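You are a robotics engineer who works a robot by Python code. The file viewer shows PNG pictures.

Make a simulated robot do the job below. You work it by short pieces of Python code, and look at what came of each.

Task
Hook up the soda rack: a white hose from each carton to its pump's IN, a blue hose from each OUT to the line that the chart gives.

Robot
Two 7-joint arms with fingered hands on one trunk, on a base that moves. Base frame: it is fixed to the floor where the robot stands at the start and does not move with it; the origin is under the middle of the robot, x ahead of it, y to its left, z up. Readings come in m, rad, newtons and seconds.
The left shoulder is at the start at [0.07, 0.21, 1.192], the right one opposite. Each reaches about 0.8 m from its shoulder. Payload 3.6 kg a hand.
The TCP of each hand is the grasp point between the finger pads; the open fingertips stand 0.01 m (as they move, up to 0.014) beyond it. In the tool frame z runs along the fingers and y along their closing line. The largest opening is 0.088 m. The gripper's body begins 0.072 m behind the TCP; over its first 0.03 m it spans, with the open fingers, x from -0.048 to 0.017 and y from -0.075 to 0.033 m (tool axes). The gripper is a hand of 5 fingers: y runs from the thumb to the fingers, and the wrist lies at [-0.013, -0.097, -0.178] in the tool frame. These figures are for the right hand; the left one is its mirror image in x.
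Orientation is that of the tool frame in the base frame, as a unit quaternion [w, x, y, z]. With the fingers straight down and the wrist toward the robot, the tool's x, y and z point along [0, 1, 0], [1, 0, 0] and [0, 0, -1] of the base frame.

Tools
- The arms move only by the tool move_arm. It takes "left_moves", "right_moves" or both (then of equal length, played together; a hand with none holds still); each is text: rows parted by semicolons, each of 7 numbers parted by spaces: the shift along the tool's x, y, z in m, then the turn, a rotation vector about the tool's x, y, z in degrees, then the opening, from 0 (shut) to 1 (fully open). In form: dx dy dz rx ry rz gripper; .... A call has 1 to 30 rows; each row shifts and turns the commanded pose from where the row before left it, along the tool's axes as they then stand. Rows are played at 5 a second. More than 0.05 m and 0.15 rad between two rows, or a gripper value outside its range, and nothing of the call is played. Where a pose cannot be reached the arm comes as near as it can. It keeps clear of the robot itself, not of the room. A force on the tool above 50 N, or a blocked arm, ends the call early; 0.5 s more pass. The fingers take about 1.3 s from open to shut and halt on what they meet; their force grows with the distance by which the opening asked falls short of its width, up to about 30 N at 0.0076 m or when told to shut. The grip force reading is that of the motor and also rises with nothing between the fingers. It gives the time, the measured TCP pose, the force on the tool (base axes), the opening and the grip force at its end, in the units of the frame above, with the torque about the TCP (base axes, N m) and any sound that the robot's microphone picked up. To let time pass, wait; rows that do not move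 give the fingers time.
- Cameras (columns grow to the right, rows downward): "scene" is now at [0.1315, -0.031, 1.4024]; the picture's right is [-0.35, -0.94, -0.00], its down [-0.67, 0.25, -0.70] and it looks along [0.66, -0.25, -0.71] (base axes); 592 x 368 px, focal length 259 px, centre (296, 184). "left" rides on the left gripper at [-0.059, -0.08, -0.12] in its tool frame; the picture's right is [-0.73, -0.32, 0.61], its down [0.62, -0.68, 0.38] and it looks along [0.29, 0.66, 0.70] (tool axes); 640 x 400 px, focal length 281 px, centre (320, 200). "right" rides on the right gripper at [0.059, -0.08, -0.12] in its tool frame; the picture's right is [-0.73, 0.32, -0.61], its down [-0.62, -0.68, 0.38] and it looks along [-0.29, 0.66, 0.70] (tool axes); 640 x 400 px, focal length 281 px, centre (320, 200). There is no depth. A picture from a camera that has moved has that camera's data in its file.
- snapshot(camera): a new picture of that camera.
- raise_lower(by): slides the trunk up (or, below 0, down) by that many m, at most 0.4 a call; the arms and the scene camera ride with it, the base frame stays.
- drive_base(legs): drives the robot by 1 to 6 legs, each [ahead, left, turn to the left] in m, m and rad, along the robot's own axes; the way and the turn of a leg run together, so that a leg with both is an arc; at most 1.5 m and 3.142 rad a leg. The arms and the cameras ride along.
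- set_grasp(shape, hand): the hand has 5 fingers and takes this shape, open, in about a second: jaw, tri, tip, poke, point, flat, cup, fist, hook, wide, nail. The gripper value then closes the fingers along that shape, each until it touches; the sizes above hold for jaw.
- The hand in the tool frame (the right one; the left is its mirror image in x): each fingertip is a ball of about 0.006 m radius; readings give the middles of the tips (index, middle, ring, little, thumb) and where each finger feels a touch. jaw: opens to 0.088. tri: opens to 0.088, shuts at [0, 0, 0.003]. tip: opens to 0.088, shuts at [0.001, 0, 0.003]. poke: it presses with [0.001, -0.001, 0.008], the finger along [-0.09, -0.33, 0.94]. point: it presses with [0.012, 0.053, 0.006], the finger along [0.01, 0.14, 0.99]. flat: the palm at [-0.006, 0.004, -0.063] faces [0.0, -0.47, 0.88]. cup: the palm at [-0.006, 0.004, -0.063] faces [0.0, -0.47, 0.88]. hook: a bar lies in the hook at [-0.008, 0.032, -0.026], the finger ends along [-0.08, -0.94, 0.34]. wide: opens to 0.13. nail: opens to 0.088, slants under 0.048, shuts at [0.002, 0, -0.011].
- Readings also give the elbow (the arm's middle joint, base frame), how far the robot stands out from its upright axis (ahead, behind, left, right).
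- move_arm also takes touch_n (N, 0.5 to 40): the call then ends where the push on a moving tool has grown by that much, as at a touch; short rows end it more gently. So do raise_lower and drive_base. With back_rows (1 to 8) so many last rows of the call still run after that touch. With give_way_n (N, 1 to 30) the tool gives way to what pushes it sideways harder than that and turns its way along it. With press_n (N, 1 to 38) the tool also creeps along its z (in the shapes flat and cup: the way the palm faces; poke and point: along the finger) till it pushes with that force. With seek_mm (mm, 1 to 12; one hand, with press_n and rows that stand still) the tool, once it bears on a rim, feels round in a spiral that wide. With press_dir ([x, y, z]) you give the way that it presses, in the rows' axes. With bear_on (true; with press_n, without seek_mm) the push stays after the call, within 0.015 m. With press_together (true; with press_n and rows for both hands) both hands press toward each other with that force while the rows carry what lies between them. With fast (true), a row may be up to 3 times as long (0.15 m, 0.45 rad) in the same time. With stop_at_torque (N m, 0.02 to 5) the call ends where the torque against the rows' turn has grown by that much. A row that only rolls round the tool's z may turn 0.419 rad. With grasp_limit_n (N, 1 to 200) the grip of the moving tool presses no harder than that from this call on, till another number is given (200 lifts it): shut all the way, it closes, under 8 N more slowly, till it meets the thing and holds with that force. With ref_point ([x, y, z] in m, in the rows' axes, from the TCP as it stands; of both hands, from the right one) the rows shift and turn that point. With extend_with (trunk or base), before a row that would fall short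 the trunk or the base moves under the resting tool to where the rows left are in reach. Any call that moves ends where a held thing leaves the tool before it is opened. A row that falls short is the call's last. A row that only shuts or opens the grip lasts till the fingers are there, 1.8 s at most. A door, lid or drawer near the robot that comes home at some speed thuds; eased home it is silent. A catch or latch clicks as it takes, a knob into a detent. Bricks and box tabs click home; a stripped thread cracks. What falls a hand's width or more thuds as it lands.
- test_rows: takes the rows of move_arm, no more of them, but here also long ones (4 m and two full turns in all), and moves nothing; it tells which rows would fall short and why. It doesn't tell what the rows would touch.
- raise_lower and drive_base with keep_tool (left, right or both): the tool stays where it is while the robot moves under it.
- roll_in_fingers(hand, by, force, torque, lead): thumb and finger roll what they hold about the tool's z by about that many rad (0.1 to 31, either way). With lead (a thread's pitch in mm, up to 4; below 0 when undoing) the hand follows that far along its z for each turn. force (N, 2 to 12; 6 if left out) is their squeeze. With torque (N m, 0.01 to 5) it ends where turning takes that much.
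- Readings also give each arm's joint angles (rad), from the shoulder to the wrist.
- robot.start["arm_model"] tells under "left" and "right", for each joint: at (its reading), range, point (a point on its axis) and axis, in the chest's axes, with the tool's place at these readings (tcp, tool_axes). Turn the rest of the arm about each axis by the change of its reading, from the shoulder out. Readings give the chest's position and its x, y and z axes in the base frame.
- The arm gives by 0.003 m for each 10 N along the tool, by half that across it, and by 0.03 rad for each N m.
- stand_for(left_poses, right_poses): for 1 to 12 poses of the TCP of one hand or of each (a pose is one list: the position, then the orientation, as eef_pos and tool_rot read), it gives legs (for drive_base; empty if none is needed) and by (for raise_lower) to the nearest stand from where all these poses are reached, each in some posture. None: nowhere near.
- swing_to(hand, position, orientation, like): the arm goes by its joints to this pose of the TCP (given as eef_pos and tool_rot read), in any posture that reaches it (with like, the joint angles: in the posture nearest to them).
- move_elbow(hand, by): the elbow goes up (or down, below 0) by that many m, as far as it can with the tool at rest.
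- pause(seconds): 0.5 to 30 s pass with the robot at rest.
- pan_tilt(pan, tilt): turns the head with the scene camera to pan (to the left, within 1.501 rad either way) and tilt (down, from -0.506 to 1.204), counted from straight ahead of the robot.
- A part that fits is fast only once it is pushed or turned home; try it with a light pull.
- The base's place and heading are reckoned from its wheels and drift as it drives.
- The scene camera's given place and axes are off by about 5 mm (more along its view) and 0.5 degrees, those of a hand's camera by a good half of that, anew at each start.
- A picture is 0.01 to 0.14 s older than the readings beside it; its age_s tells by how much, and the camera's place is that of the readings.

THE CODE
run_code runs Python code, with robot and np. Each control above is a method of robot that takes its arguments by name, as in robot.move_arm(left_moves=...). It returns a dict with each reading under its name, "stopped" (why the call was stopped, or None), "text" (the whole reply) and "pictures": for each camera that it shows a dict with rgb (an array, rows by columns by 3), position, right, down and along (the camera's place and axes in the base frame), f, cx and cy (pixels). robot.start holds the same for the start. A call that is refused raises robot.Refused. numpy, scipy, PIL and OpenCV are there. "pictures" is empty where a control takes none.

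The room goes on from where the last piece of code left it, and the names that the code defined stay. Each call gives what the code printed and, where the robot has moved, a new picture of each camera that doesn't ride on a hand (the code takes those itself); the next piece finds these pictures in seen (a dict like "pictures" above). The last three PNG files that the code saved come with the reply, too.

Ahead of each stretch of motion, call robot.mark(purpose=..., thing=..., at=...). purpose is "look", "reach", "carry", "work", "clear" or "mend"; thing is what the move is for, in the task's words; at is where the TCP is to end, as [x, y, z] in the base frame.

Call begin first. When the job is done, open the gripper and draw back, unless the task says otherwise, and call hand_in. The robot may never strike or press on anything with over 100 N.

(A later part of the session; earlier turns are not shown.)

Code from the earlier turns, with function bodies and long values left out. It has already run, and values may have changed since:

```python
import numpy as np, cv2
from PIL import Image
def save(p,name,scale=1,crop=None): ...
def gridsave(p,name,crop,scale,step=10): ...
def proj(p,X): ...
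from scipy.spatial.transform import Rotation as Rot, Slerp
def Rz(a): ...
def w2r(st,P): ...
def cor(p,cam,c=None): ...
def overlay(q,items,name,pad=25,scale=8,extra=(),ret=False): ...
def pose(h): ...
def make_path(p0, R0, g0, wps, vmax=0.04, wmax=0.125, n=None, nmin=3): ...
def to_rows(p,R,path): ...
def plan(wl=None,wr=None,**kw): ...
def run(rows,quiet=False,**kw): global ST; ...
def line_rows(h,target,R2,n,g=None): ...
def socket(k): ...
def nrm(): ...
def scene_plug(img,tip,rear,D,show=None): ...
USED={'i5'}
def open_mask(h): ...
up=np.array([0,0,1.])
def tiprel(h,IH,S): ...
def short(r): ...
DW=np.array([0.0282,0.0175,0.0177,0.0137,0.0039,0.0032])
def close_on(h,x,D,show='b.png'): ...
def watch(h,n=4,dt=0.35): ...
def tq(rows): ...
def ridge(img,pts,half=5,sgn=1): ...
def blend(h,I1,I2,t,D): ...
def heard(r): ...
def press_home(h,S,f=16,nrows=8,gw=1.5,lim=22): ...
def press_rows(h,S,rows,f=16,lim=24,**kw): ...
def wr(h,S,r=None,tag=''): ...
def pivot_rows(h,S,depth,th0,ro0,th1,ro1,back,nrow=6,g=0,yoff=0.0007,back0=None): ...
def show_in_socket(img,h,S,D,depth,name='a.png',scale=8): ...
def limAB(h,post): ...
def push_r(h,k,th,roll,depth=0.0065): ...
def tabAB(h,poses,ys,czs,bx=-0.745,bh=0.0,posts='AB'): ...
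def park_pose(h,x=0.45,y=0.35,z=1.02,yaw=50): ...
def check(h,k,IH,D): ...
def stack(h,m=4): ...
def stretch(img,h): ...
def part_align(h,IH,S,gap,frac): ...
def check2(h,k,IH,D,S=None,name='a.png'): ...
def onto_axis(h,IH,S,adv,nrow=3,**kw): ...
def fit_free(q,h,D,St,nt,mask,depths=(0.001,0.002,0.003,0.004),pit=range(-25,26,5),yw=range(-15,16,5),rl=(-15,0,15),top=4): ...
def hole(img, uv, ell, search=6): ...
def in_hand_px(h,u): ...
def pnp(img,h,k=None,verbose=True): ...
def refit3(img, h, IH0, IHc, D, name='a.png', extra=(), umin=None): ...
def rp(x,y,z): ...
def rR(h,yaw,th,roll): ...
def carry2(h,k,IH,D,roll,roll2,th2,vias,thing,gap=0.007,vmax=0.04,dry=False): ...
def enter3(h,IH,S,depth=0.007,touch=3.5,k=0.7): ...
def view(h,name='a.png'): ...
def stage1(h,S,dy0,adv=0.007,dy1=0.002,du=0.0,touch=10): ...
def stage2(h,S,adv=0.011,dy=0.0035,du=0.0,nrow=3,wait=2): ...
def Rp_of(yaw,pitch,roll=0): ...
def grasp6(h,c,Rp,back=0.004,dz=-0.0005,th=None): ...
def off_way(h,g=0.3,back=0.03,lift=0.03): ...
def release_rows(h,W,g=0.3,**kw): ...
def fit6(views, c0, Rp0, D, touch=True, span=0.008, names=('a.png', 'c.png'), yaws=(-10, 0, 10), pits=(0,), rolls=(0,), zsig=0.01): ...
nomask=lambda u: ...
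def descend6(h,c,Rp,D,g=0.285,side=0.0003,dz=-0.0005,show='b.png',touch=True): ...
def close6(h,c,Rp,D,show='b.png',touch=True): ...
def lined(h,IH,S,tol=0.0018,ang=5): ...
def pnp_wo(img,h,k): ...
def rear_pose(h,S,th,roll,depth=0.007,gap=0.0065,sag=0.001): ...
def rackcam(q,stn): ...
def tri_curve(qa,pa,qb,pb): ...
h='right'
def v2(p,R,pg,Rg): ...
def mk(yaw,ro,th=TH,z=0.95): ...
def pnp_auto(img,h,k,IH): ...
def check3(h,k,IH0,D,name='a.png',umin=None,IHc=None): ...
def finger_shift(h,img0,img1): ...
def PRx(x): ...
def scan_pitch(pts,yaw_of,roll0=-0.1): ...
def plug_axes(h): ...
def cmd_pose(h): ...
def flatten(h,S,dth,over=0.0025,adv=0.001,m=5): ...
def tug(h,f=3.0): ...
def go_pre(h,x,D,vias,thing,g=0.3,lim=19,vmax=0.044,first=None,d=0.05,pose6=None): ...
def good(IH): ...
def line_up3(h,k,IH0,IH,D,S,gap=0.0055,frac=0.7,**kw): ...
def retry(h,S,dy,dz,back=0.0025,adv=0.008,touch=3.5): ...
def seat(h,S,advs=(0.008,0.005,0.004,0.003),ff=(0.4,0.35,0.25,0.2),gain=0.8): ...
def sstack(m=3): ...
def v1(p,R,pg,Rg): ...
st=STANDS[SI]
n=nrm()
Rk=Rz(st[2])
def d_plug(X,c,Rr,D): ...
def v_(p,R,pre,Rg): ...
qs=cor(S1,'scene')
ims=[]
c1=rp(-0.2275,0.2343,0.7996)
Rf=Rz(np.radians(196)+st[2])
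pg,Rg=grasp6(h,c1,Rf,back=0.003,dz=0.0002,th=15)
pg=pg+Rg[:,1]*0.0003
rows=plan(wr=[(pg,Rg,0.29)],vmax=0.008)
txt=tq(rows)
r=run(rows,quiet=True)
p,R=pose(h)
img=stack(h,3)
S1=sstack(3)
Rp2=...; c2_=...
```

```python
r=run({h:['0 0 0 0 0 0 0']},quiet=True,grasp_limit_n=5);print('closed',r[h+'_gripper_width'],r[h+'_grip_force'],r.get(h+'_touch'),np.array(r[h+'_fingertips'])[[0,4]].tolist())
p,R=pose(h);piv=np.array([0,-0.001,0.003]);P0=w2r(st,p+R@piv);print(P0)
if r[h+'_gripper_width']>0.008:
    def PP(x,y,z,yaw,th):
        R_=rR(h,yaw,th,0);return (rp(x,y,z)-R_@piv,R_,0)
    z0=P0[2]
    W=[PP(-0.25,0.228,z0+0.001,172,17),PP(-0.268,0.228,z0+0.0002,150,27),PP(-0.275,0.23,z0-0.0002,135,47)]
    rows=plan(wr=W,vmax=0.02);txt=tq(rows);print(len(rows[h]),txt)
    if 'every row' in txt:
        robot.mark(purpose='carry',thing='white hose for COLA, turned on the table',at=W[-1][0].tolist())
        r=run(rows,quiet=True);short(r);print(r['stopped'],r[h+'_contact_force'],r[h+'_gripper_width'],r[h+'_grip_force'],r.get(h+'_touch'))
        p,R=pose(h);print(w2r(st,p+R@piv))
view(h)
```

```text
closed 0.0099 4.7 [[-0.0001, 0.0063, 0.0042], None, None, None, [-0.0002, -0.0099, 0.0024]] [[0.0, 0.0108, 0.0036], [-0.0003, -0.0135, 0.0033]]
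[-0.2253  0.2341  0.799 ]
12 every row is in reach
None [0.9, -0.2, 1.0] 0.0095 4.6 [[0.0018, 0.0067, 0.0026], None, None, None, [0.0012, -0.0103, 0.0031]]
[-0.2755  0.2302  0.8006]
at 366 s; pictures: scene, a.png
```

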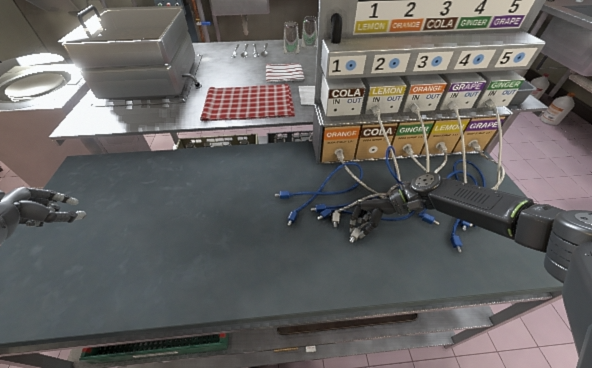

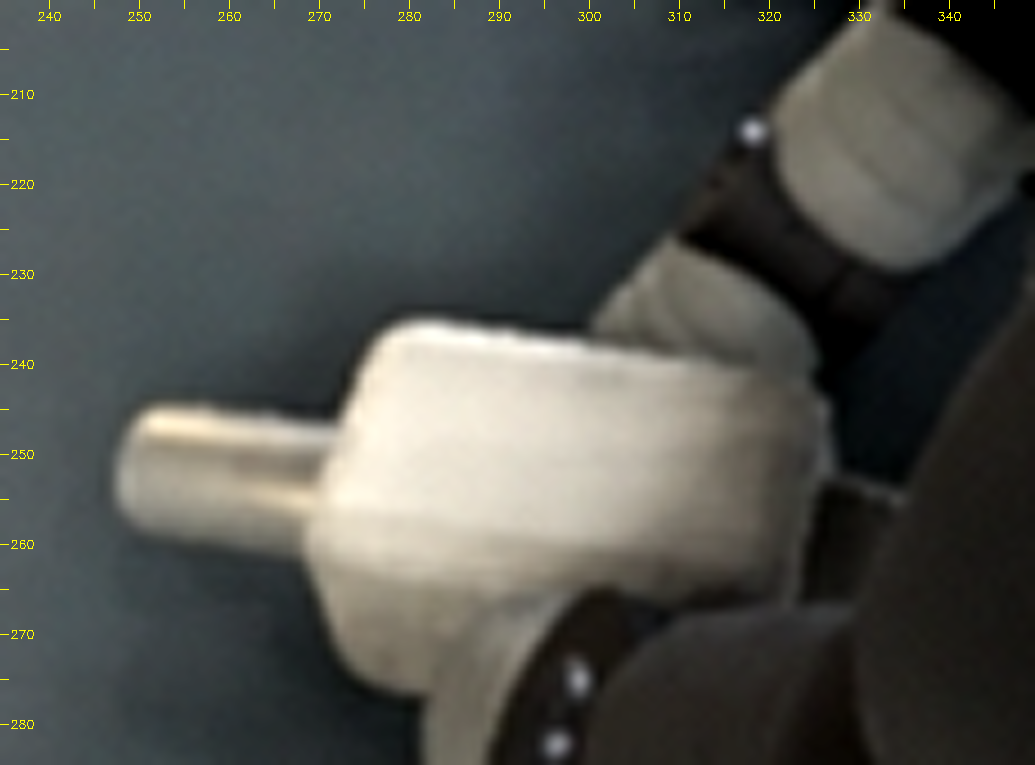

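```python
p,R=pose(h);r=run(line_rows(h,p-up*0.002,R,2),quiet=True);p,R=pose(h);print(w2r(st,p+R@piv),r[h+'_contact_force'])
TH=45
Rt=Rz(np.radians(135)+st[2])
r=run({h:['0 0 0 0 0 0 0']},quiet=True,grasp_limit_n=19)
IH0=close6(h,p+R@piv+Rt@[0.003,0,0.0008],Rt,DW);print(good(IH0))
```

```text
[-0.2766  0.2307  0.7982] [0.8, 1.0, 3.0]
closed: w 0.0071 gf 19.1 [[0.0009, 0.0077, 0.0031], None, None, None, [0.0011, -0.01, 0.0022]] [[0.0015, 0.0076, 0.0037], [0.0017, -0.0124, 0.0024]]
in hand: offset mm [-0.   1.5 -1.2] rot [0.2 1.7 5.2] 0.27
False
at 368 s; pictures: scene, b.png
```

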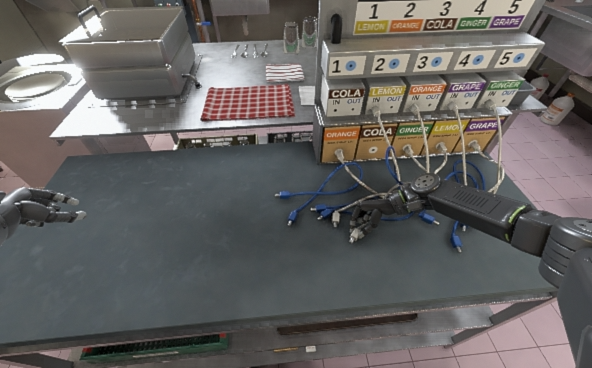

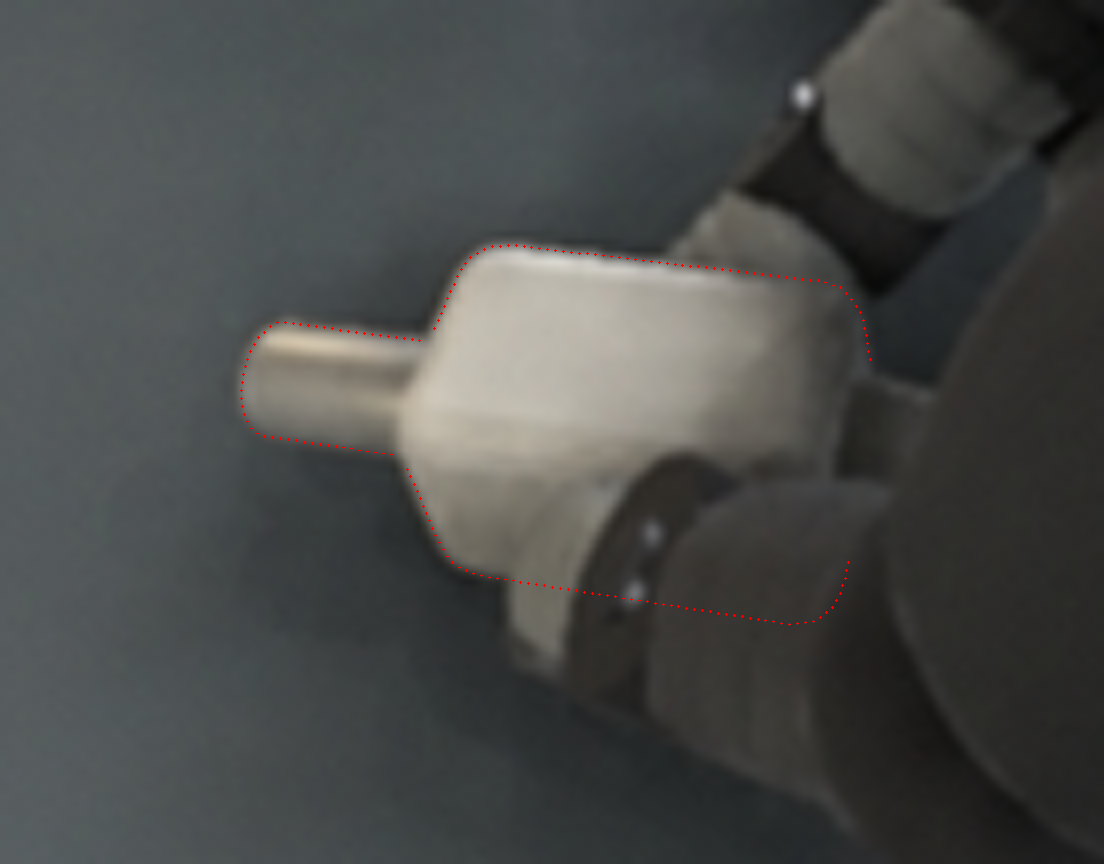

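```python
def fts(r):
    ft=np.array(r[h+'_fingertips'])[[0,4]];t=r.get(h+'_touch');return 'w %.4f gf %.1f d %.1f'%(r[h+'_gripper_width'],r[h+'_grip_force'],np.linalg.norm(ft[0]-ft[1])*1e3),ft.tolist(),[a for a in (t or []) if a],r[h+'_contact_force']
p,R=pose(h);r=run(line_rows(h,p+up*0.0015,R,2),quiet=True,grasp_limit_n=5);print(fts(r))
r=run({h:['0 0 0 0 0 0 0']},quiet=True,grasp_limit_n=14);print(fts(r))
view(h)
```

```text
('w 0.0056 gf 5.0 d 22.6', [[0.0011, 0.009, 0.0039], [-0.0001, -0.0135, 0.0024]], [[0.0011, 0.0073, 0.0037], [-0.0005, -0.0103, 0.0039]], [-0.3, 0.3, 2.1])
('w 0.0054 gf 14.6 d 22.6', [[0.0029, 0.0089, 0.0037], [-0.0001, -0.0135, 0.0024]], [[0.0008, 0.007, 0.0039], [-0.0003, -0.0093, 0.0032]], [0.2, -0.2, 1.1])
at 370 s; pictures: scene, a.png
```

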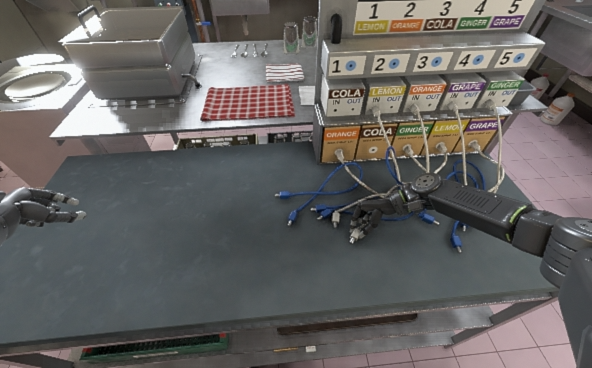

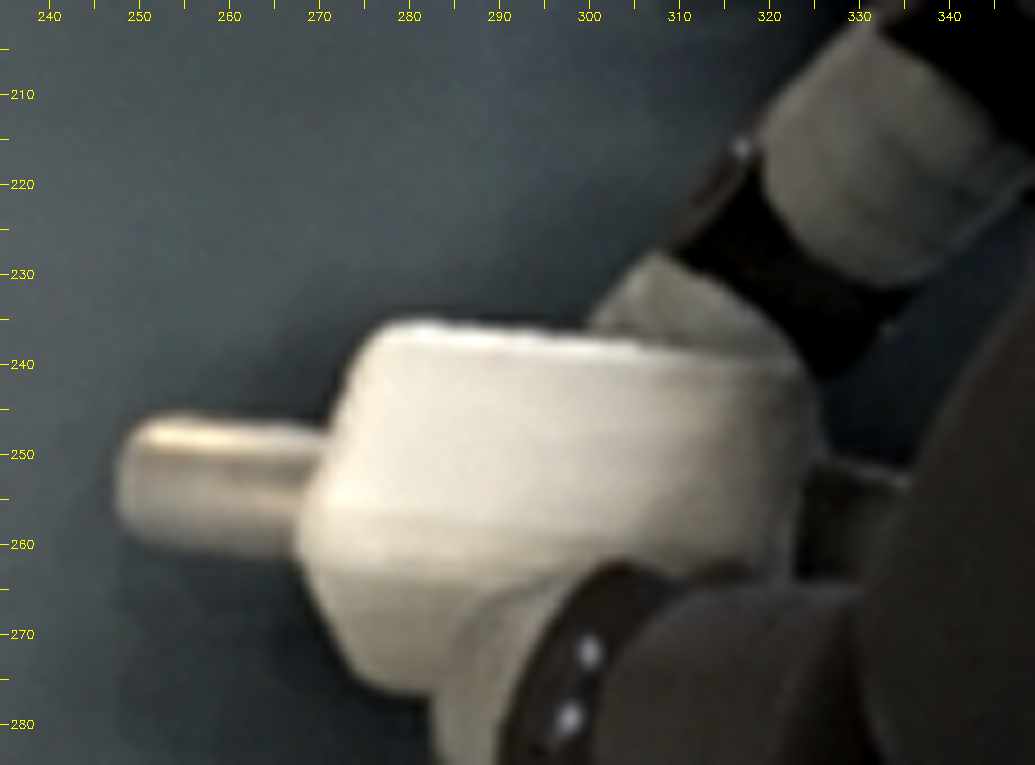

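```python
p,R=pose(h);pe=p+Rt@[-0.012,0,0]+up*0.0003
rows={h:to_rows(p,R,[((p+pe)/2,R,0),(pe,R,0),(pe,R,0.16),(pe,R,0)])}
r=run(rows,quiet=True,grasp_limit_n=19);print(fts(r))
p,R=pose(h);IH0=close6(h,p+R@piv+Rt@[0.002,0,0.0],Rt,DW);print(good(IH0))
```

```text
('w 0.0092 gf 19.7 d 22.8', [[-0.0004, 0.0108, 0.0029], [0.0003, -0.012, 0.0021]], [[0.0006, 0.0096, 0.0033], [-0.0002, -0.0077, 0.0026]], [0.3, 0.3, 0.9])
closed: w 0.0093 gf 18.9 [[0.0001, 0.0091, 0.0027], None, None, None, [-0.0005, -0.0082, 0.0009]] [[-0.0004, 0.0108, 0.0029], [0.0002, -0.0111, 0.0021]]
in hand: offset mm [ 1.2  0.4 -0.6] rot [-0.9  2.5 -0.6] 0.21
True
at 373 s; pictures: scene, b.png
```

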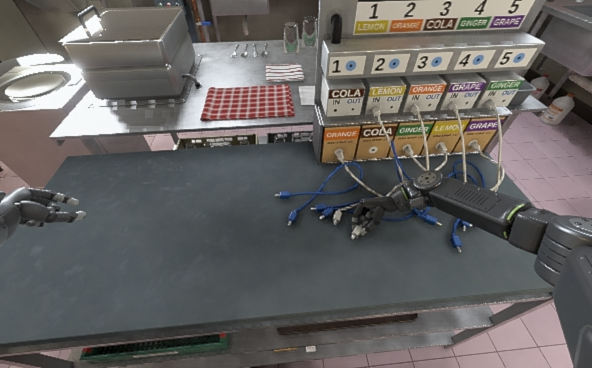

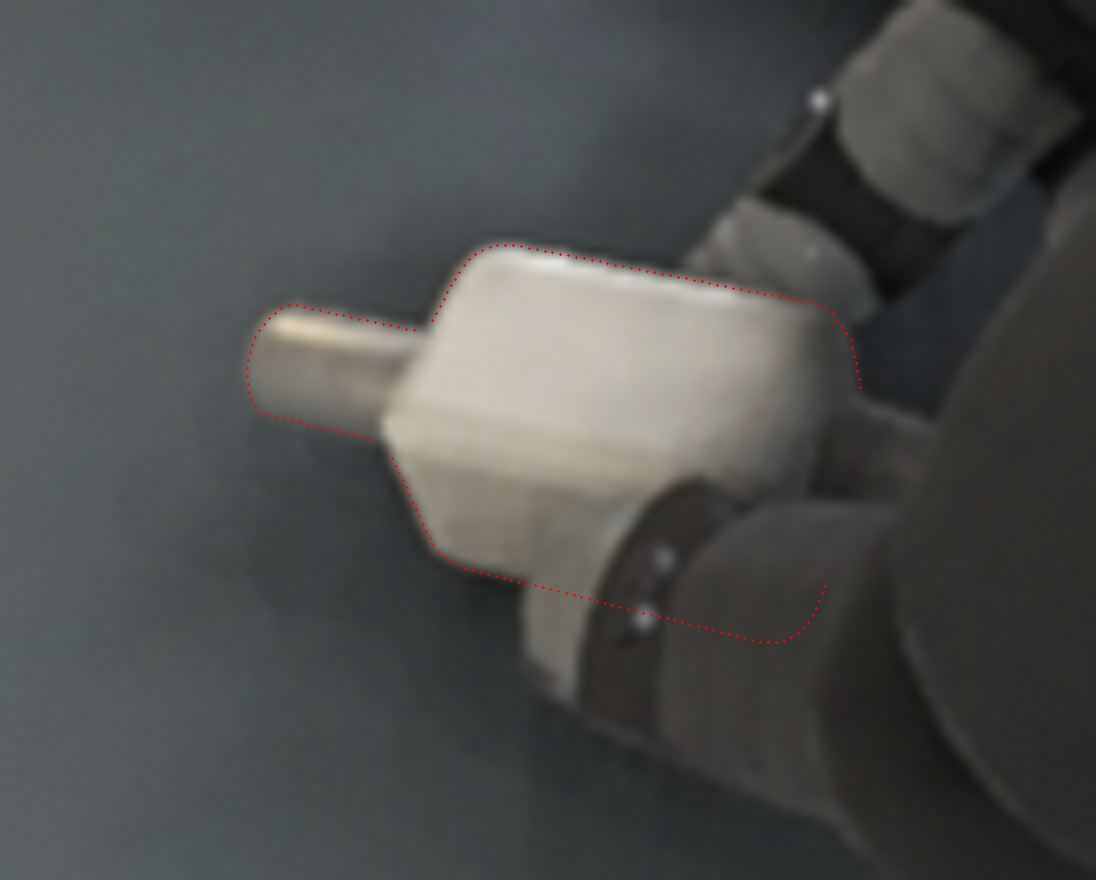

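```python
S1=sstack(3);gridsave(S1,'a.png',(310,70,480,250),6)
img=stack(h,2);save(img,'b.png',2)
qs=cor(S1,'scene')
for k in ('c2','i1','i2','c1'):print(k,proj(qs,socket(k)).round(1))
```

```text
c2 [373.2 150.1]
i1 [335.3 110.4]
i2 [374.3 108.2]
c1 [338.9 152.4]
at 373 s; pictures: a.png, b.png
```

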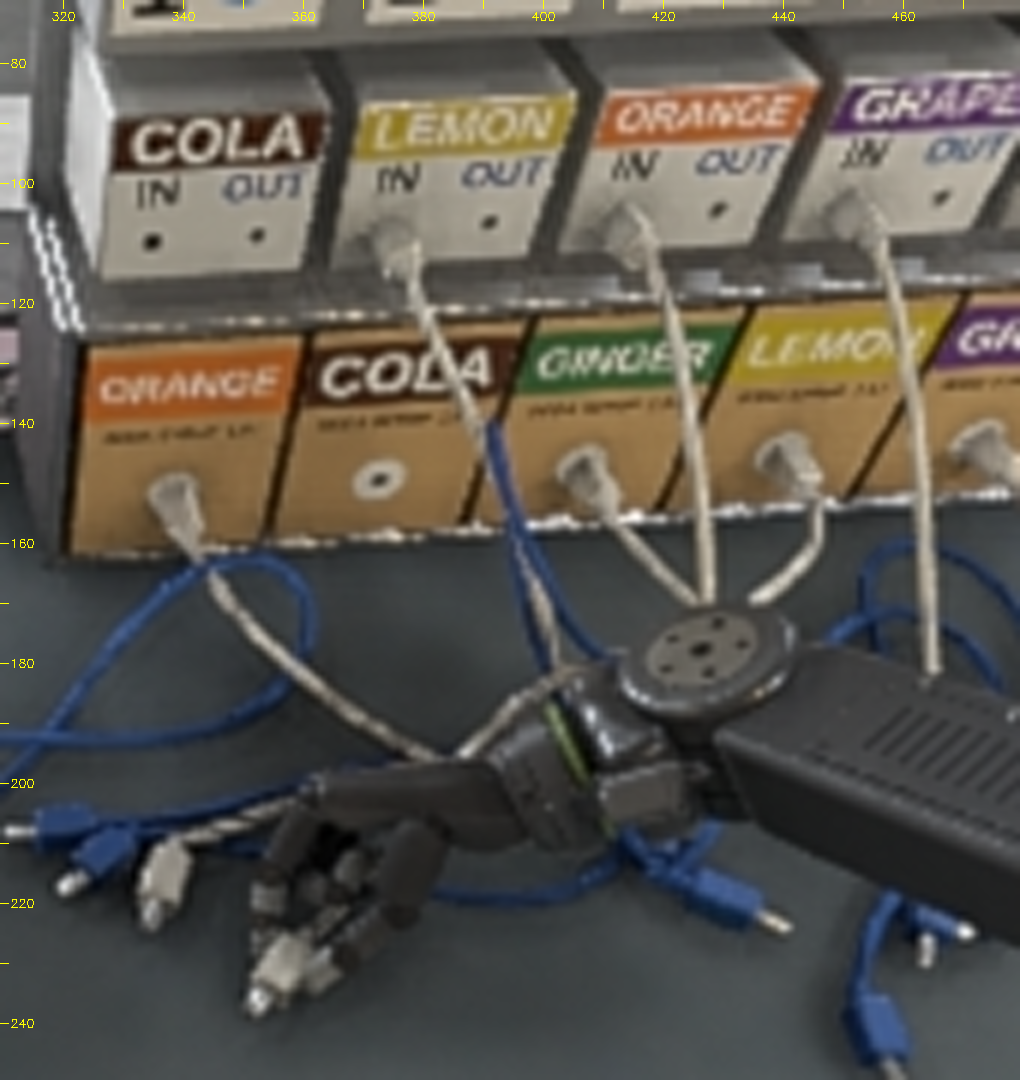

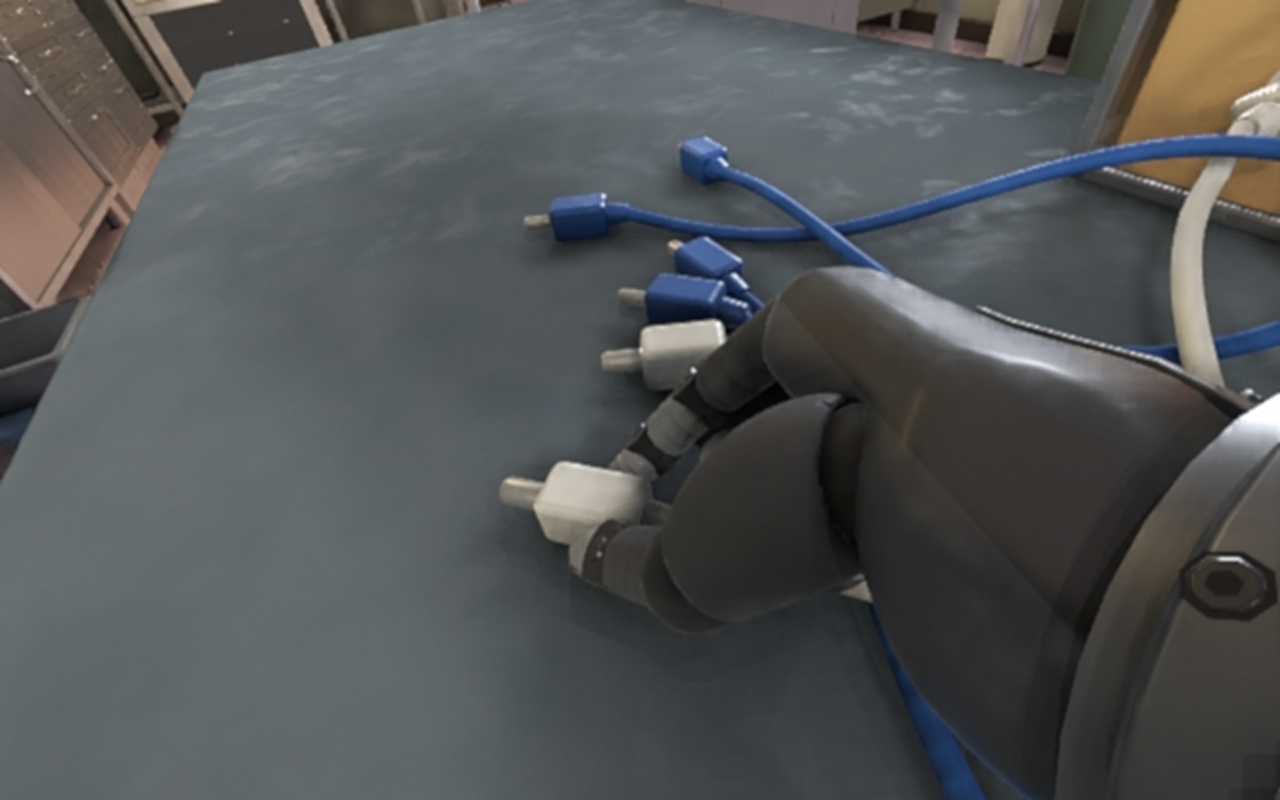

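```python
k='c2';D=DW
def mkv(r1,r2,r3):
    def v(p,R,pi,Ri):
        return [(p+up*0.04,R,0),(rp(-0.25,0.225,0.875),rR(h,80,45,r1),0),(rp(-0.17,0.185,0.88),rR(h,25,45,r2),0),(rp(-0.085,0.15,0.865),rR(h,0,45,r3),0),(pi-n*0.012+up*0.003,Ri,0)]
    return v
r=carry2(h,k,IH0,D,8,8,48,[mkv(10,20,15),mkv(20,35,25)],'white hose to the COLA carton')
if r is not None:
    S,IH,img=check3(h,k,IH0,D)
    save(img,'b.png',2)
```

```text
24 rows 24 +5: every row is in reach
carried None F [-0.1, 0.5, 0.1] w 0.0092 gf 18.9 q [1.101, 0.585, -1.473, 1.103, 0.316, -1.14, 2.845] [[-0.0004, 0.0108, 0.0029], [0.0007, -0.011, 0.0011]] []
pnp {} shift [0. 0. 0.] along ray 0.0 +- 2.0
thumb [ 1.2 -0.2] 0.85 index [0.4 0. ] 0.88 -> yaw -1.5 | fit slip [ 0.9 -0.  -0.1] roll,pitch,yaw [ 1.  -8.8 -1.5] 124 0.42
tip rel [-4.3  0.5  2.7] axis off [-2.9  8.4] hand tilt 47.4
at 378 s; pictures: scene, a.png, b.png
```

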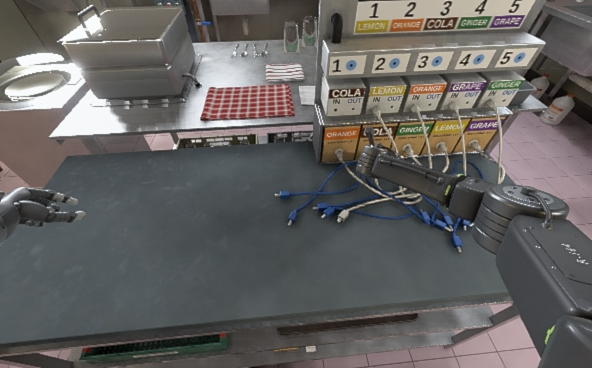

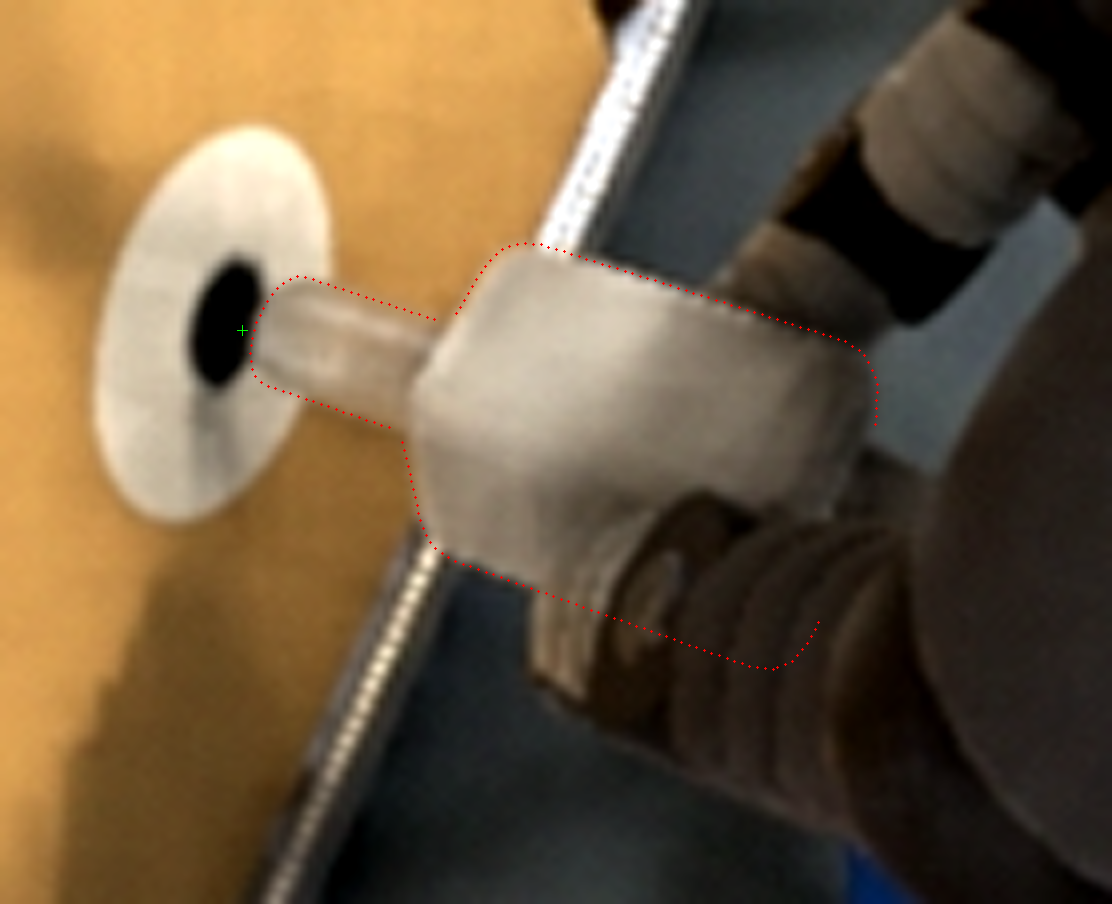

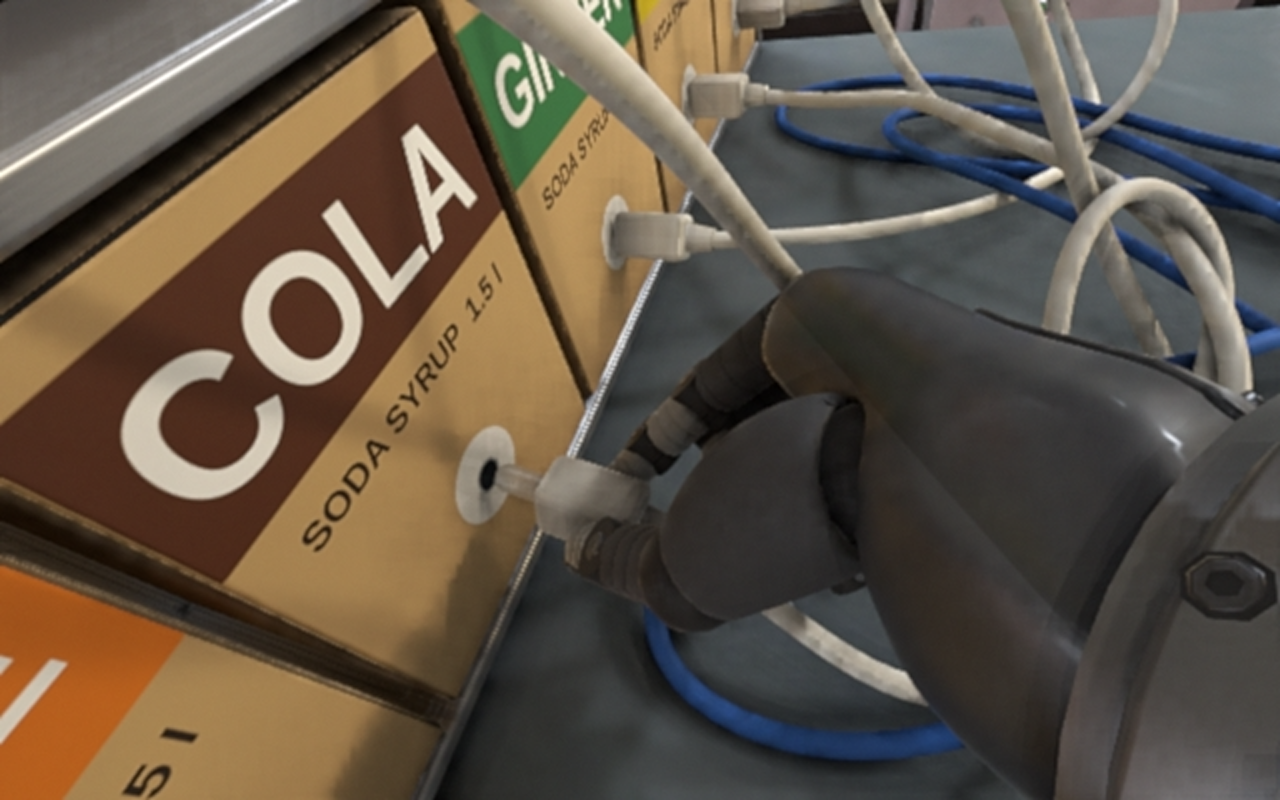

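```python
S=pnp(img,h,k);print('tip rel',tiprel(h,IH,S).round(1))
S_,IH,img=line_up3(h,k,IH0,IH,D,S,gap=0.0055,frac=0.8)
S2=pnp(img,h,k);print('tip rel',tiprel(h,IH,S2).round(1),tiprel(h,IH,S).round(1))
```

```text
pnp {'c2': [0.0, 0.0]} shift [1.  0.2 0.6] along ray 0.0 +- 2.1
tip rel [-5.3  0.3  2.2]
F [-0.1, 0.8, -0.9] gf 19.1 0.0092 [[-0.0004, 0.0108, 0.0029], [0.0019, -0.0109, 0.002]]
pnp {} shift [0. 0. 0.] along ray 0.0 +- 2.0
thumb [ 1.5 -0.1] 0.88 index [0.4 0.1] 0.87 -> yaw -2.0 | fit slip [ 1.3 -0.1 -0.1] roll,pitch,yaw [  1.2 -10.5  -2.5] 107 0.39
tip rel [-3.8 -0.5  3.3] axis off [-1.7  3.5] hand tilt 40.7
pnp {'c2': [0.0, 0.0]} shift [ 0.5 -0.   0.3] along ray 0.0 +- 2.0
tip rel [-4.3 -0.5  3. ] [-4.8 -0.8  2.7]
at 379 s; pictures: scene, b.png
```

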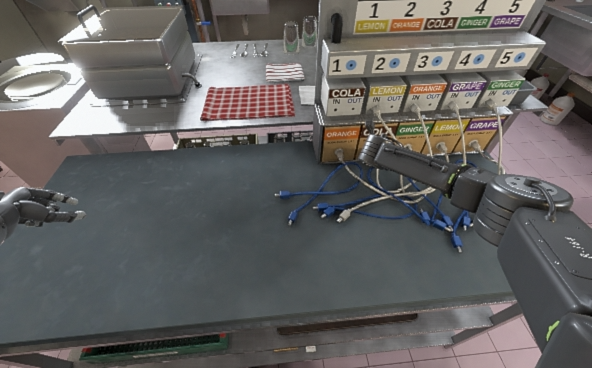

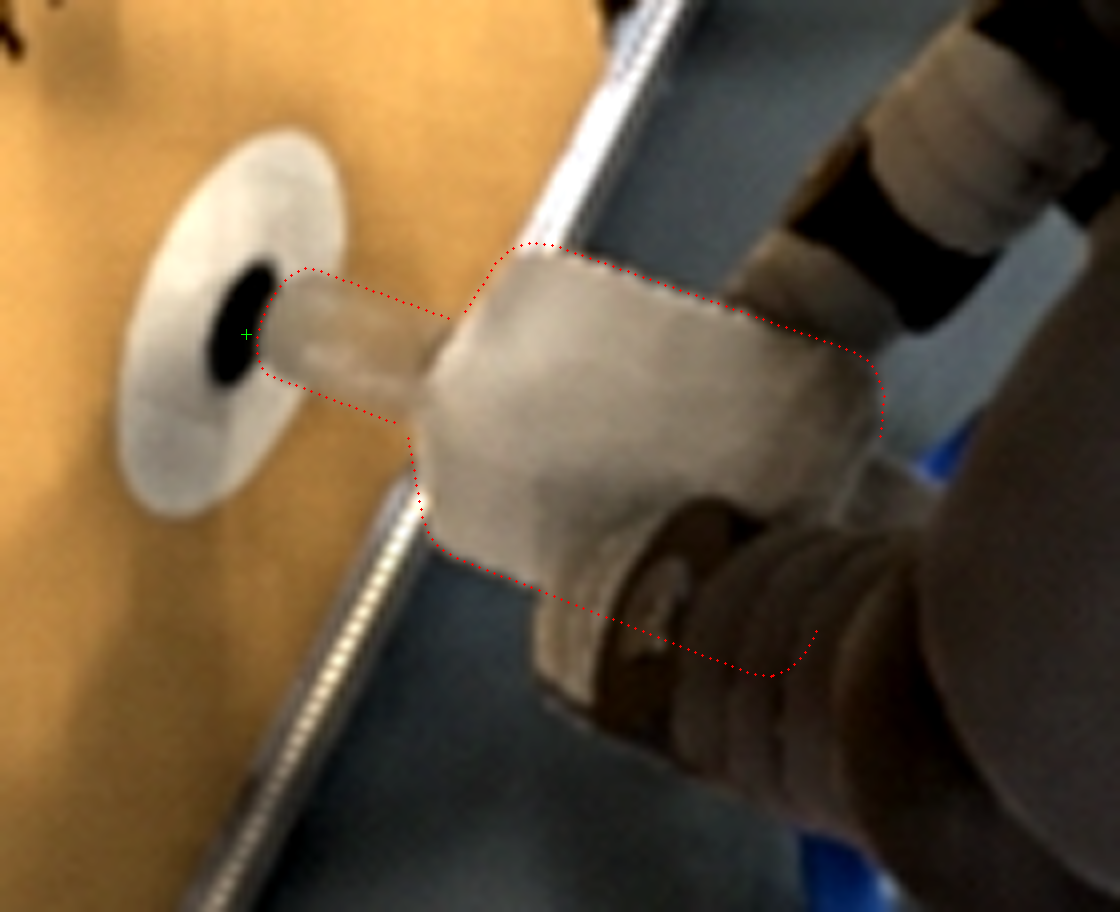

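```python
S=(S+S2)/2
robot.mark(purpose='work',thing='white hose into the COLA carton',at=(pose(h)[0]+n*0.018).tolist())
r=enter3(h,IH,S,k=0.9);view(h)
```

```text
enter stopped in row 6 ( pinch rel [-28.7  -0.4  -0.8] F [-1.9  0.1 -0.7] Ftool [-1.9 -0.1 -0.7] M [-0.01 -0.03 -0.01] gf 18.8 [[-0.4, 10.8, 2.9], [0.7, -10.8, 2.3]] []
  tip rel [ 4.9 -1.   1.1]
at 381 s; pictures: scene, a.png
```

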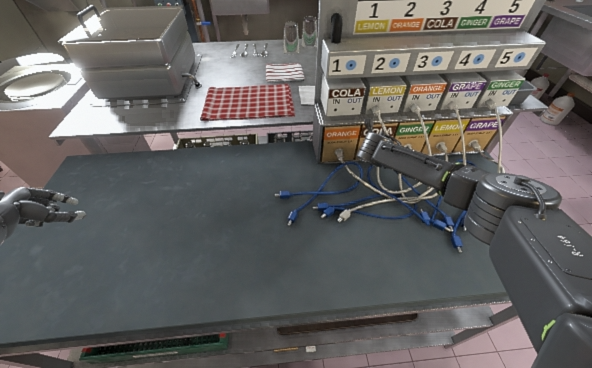

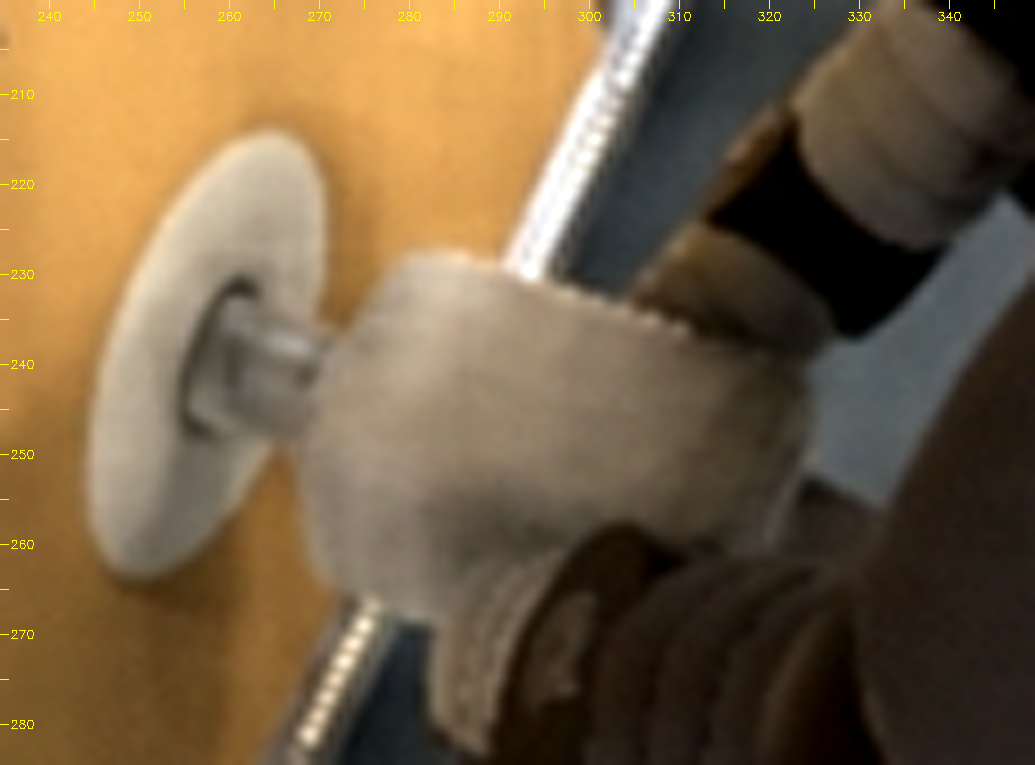

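```python
ok=seat(h,S);print(ok);view(h)
```

```text
seat None pinch rel [-23.5  -0.1  -0.5] F [-8.5 -2.3  0.3] Ftool [-6.1  2.  -6. ] M [-0.    0.03 -0.05] gf 18.8 [[-0.4, 10.8, 2.9], [0.7, -10.8, 2.3]] []
seat None pinch rel [-20.9   0.6  -0.2] F [-15.7  -4.8   1.1] Ftool [-10.9   4.2 -11.6] M [0.02 0.06 0.01] gf 19.0 [[0.3, 12.6, 4.0], [-1.7, -10.7, 1.6]] []
seat None pinch rel [-16.    1.1   0.7] F [-13.3  -4.9   0.8] Ftool [-9.3  4.4 -9.8] M [ 0.01  0.05 -0.01] gf 19.0 [[0.5, 12.5, 3.6], [-2.6, -10.2, 1.5]] ['heard: snap']
True
at 384 s; pictures: scene, a.png
```

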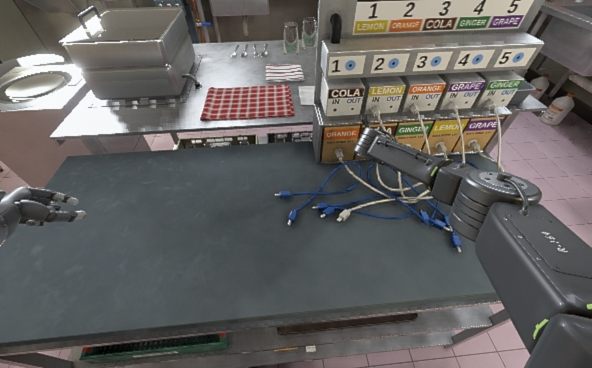

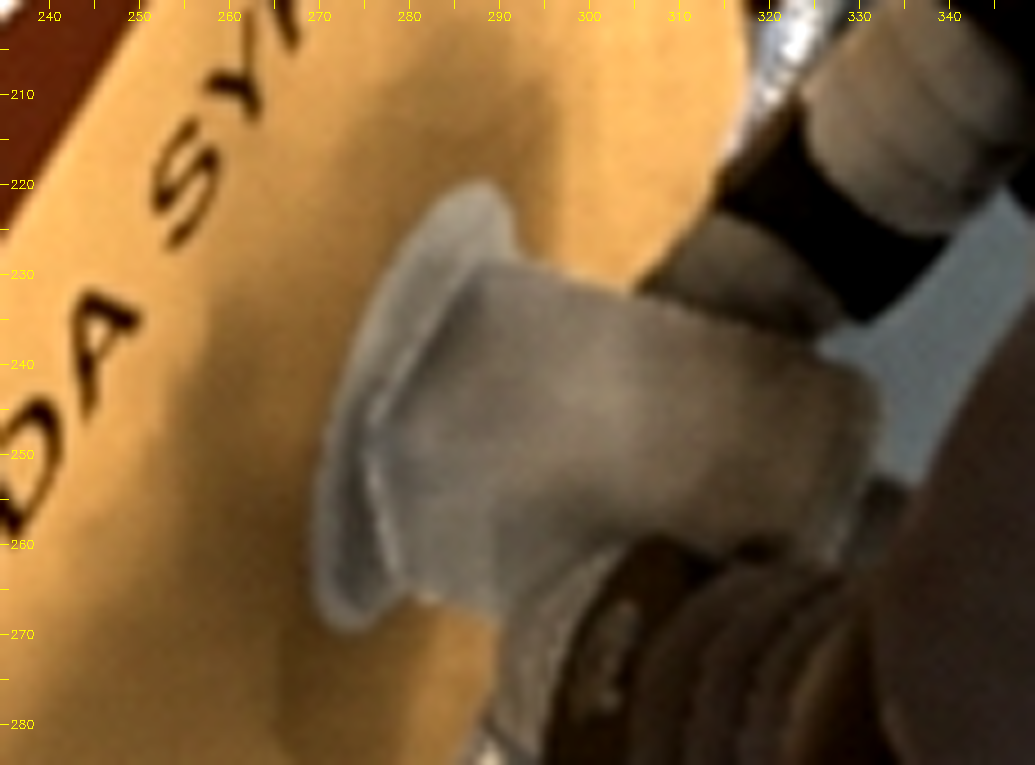

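```python
tug(h,f=5);USED.add('c2')
S0=sstack(3);gridsave(S0,'a.png',(270,130,480,260),5)
gridsave(S0,'b.png',(305,190,375,235),15,5)
```

```text
tug: moved mm -2.7 F [ 3.4 -2.7 -1. ] []
at 385 s; pictures: scene, a.png, b.png
```

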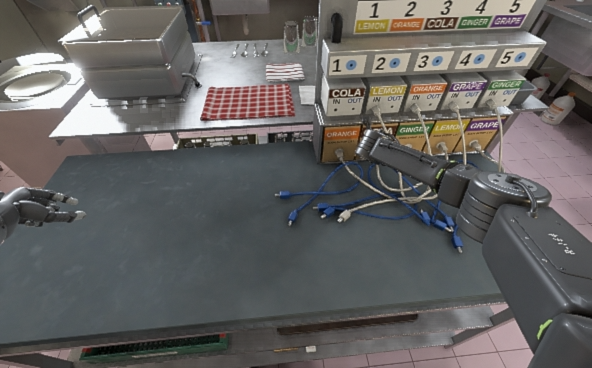

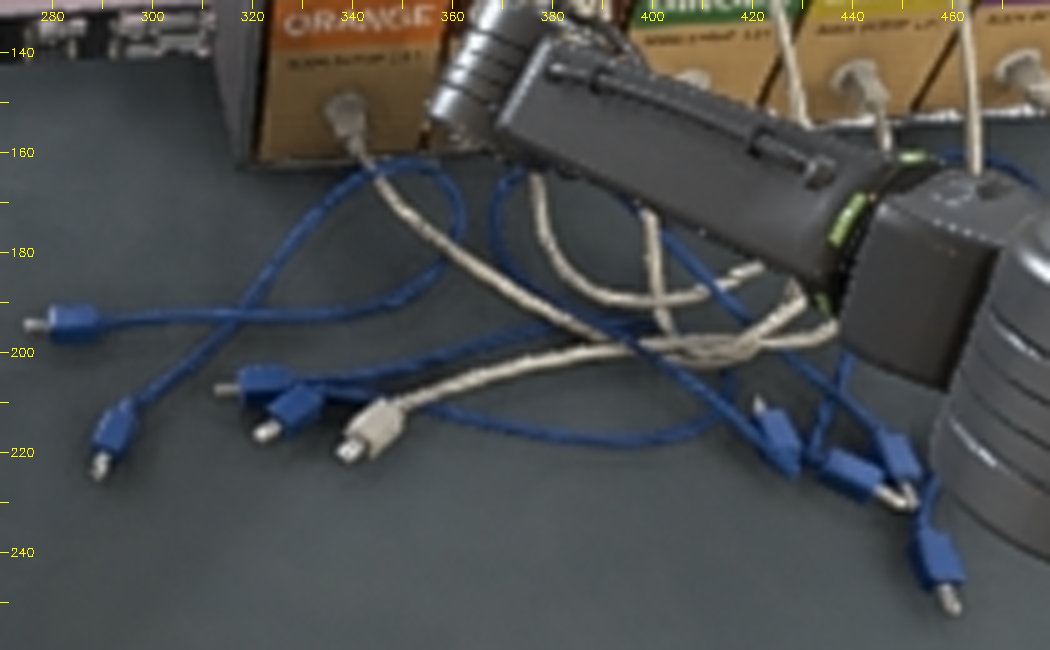

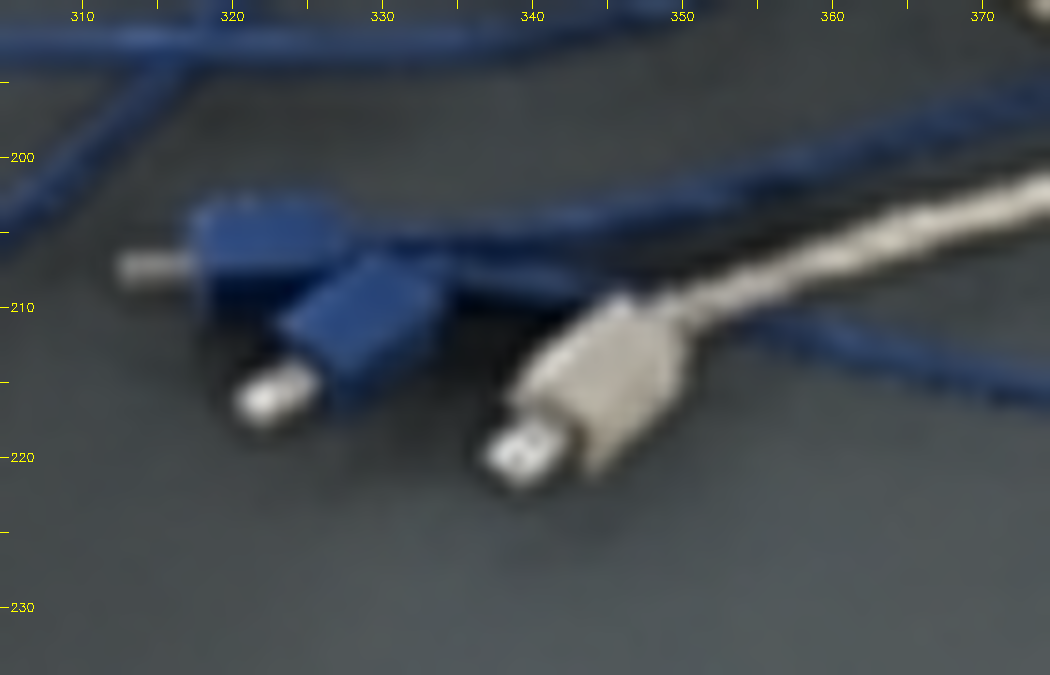

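```python
x=scene_plug(S0,(338,221),(347.5,211.3),DW)
TH=44
def mkv(r1,r2):
    def v(p,R,pre,Rg):
        return off_way(h,0.28,0.03,0.025)+[(rp(-0.13,0.18,0.885),rR(h,15,44,r1),0.28),(rp(-0.2,0.225,0.885),rR(h,75,44,r2),0.29)]
    return v
robot.mark(purpose='clear',thing='white hose in the COLA carton',at=rp(-0.13,0.18,0.885).tolist())
img=go_pre(h,x,DW,[mkv(15,8),mkv(30,20)],'white hose for the COLA pump',g=0.29,first=0.28)
img=stack(h,3);S1=sstack(2)
c1,Rp1=fit6([(cor(img,h),open_mask(h),1),(cor(S1,'scene'),nomask,0.15)],x[[0,1,3]],Rz(x[2]),DW,rolls=(-15,0,15),yaws=(-10,0,10),pits=(0,10),names=('a.png','c.png'))
```

```text
scene plug [ 0.7209 -0.206   2.1495] -> [ 0.7182 -0.2087  2.0877  0.7993] 119.6 0.34 19 rack frame [-0.216  0.246  0.799]
23 every row is in reach
None [1.03, 0.74, -1.332, 0.916, 2.382, -1.11, -0.668] []
-17.79 [-0.2164  0.2453  0.7996] yaw,pitch,roll [128.4   0.6  -1.9] 0.19 141
-17.78 [-0.2164  0.2453  0.7996] yaw,pitch,roll [128.4   0.6  -1.9] 0.19 141
-17.78 [-0.2164  0.2453  0.7996] yaw,pitch,roll [128.4   0.7  -1.9] 0.19 142
at 392 s; pictures: scene, b.png, a.png, c.png
```

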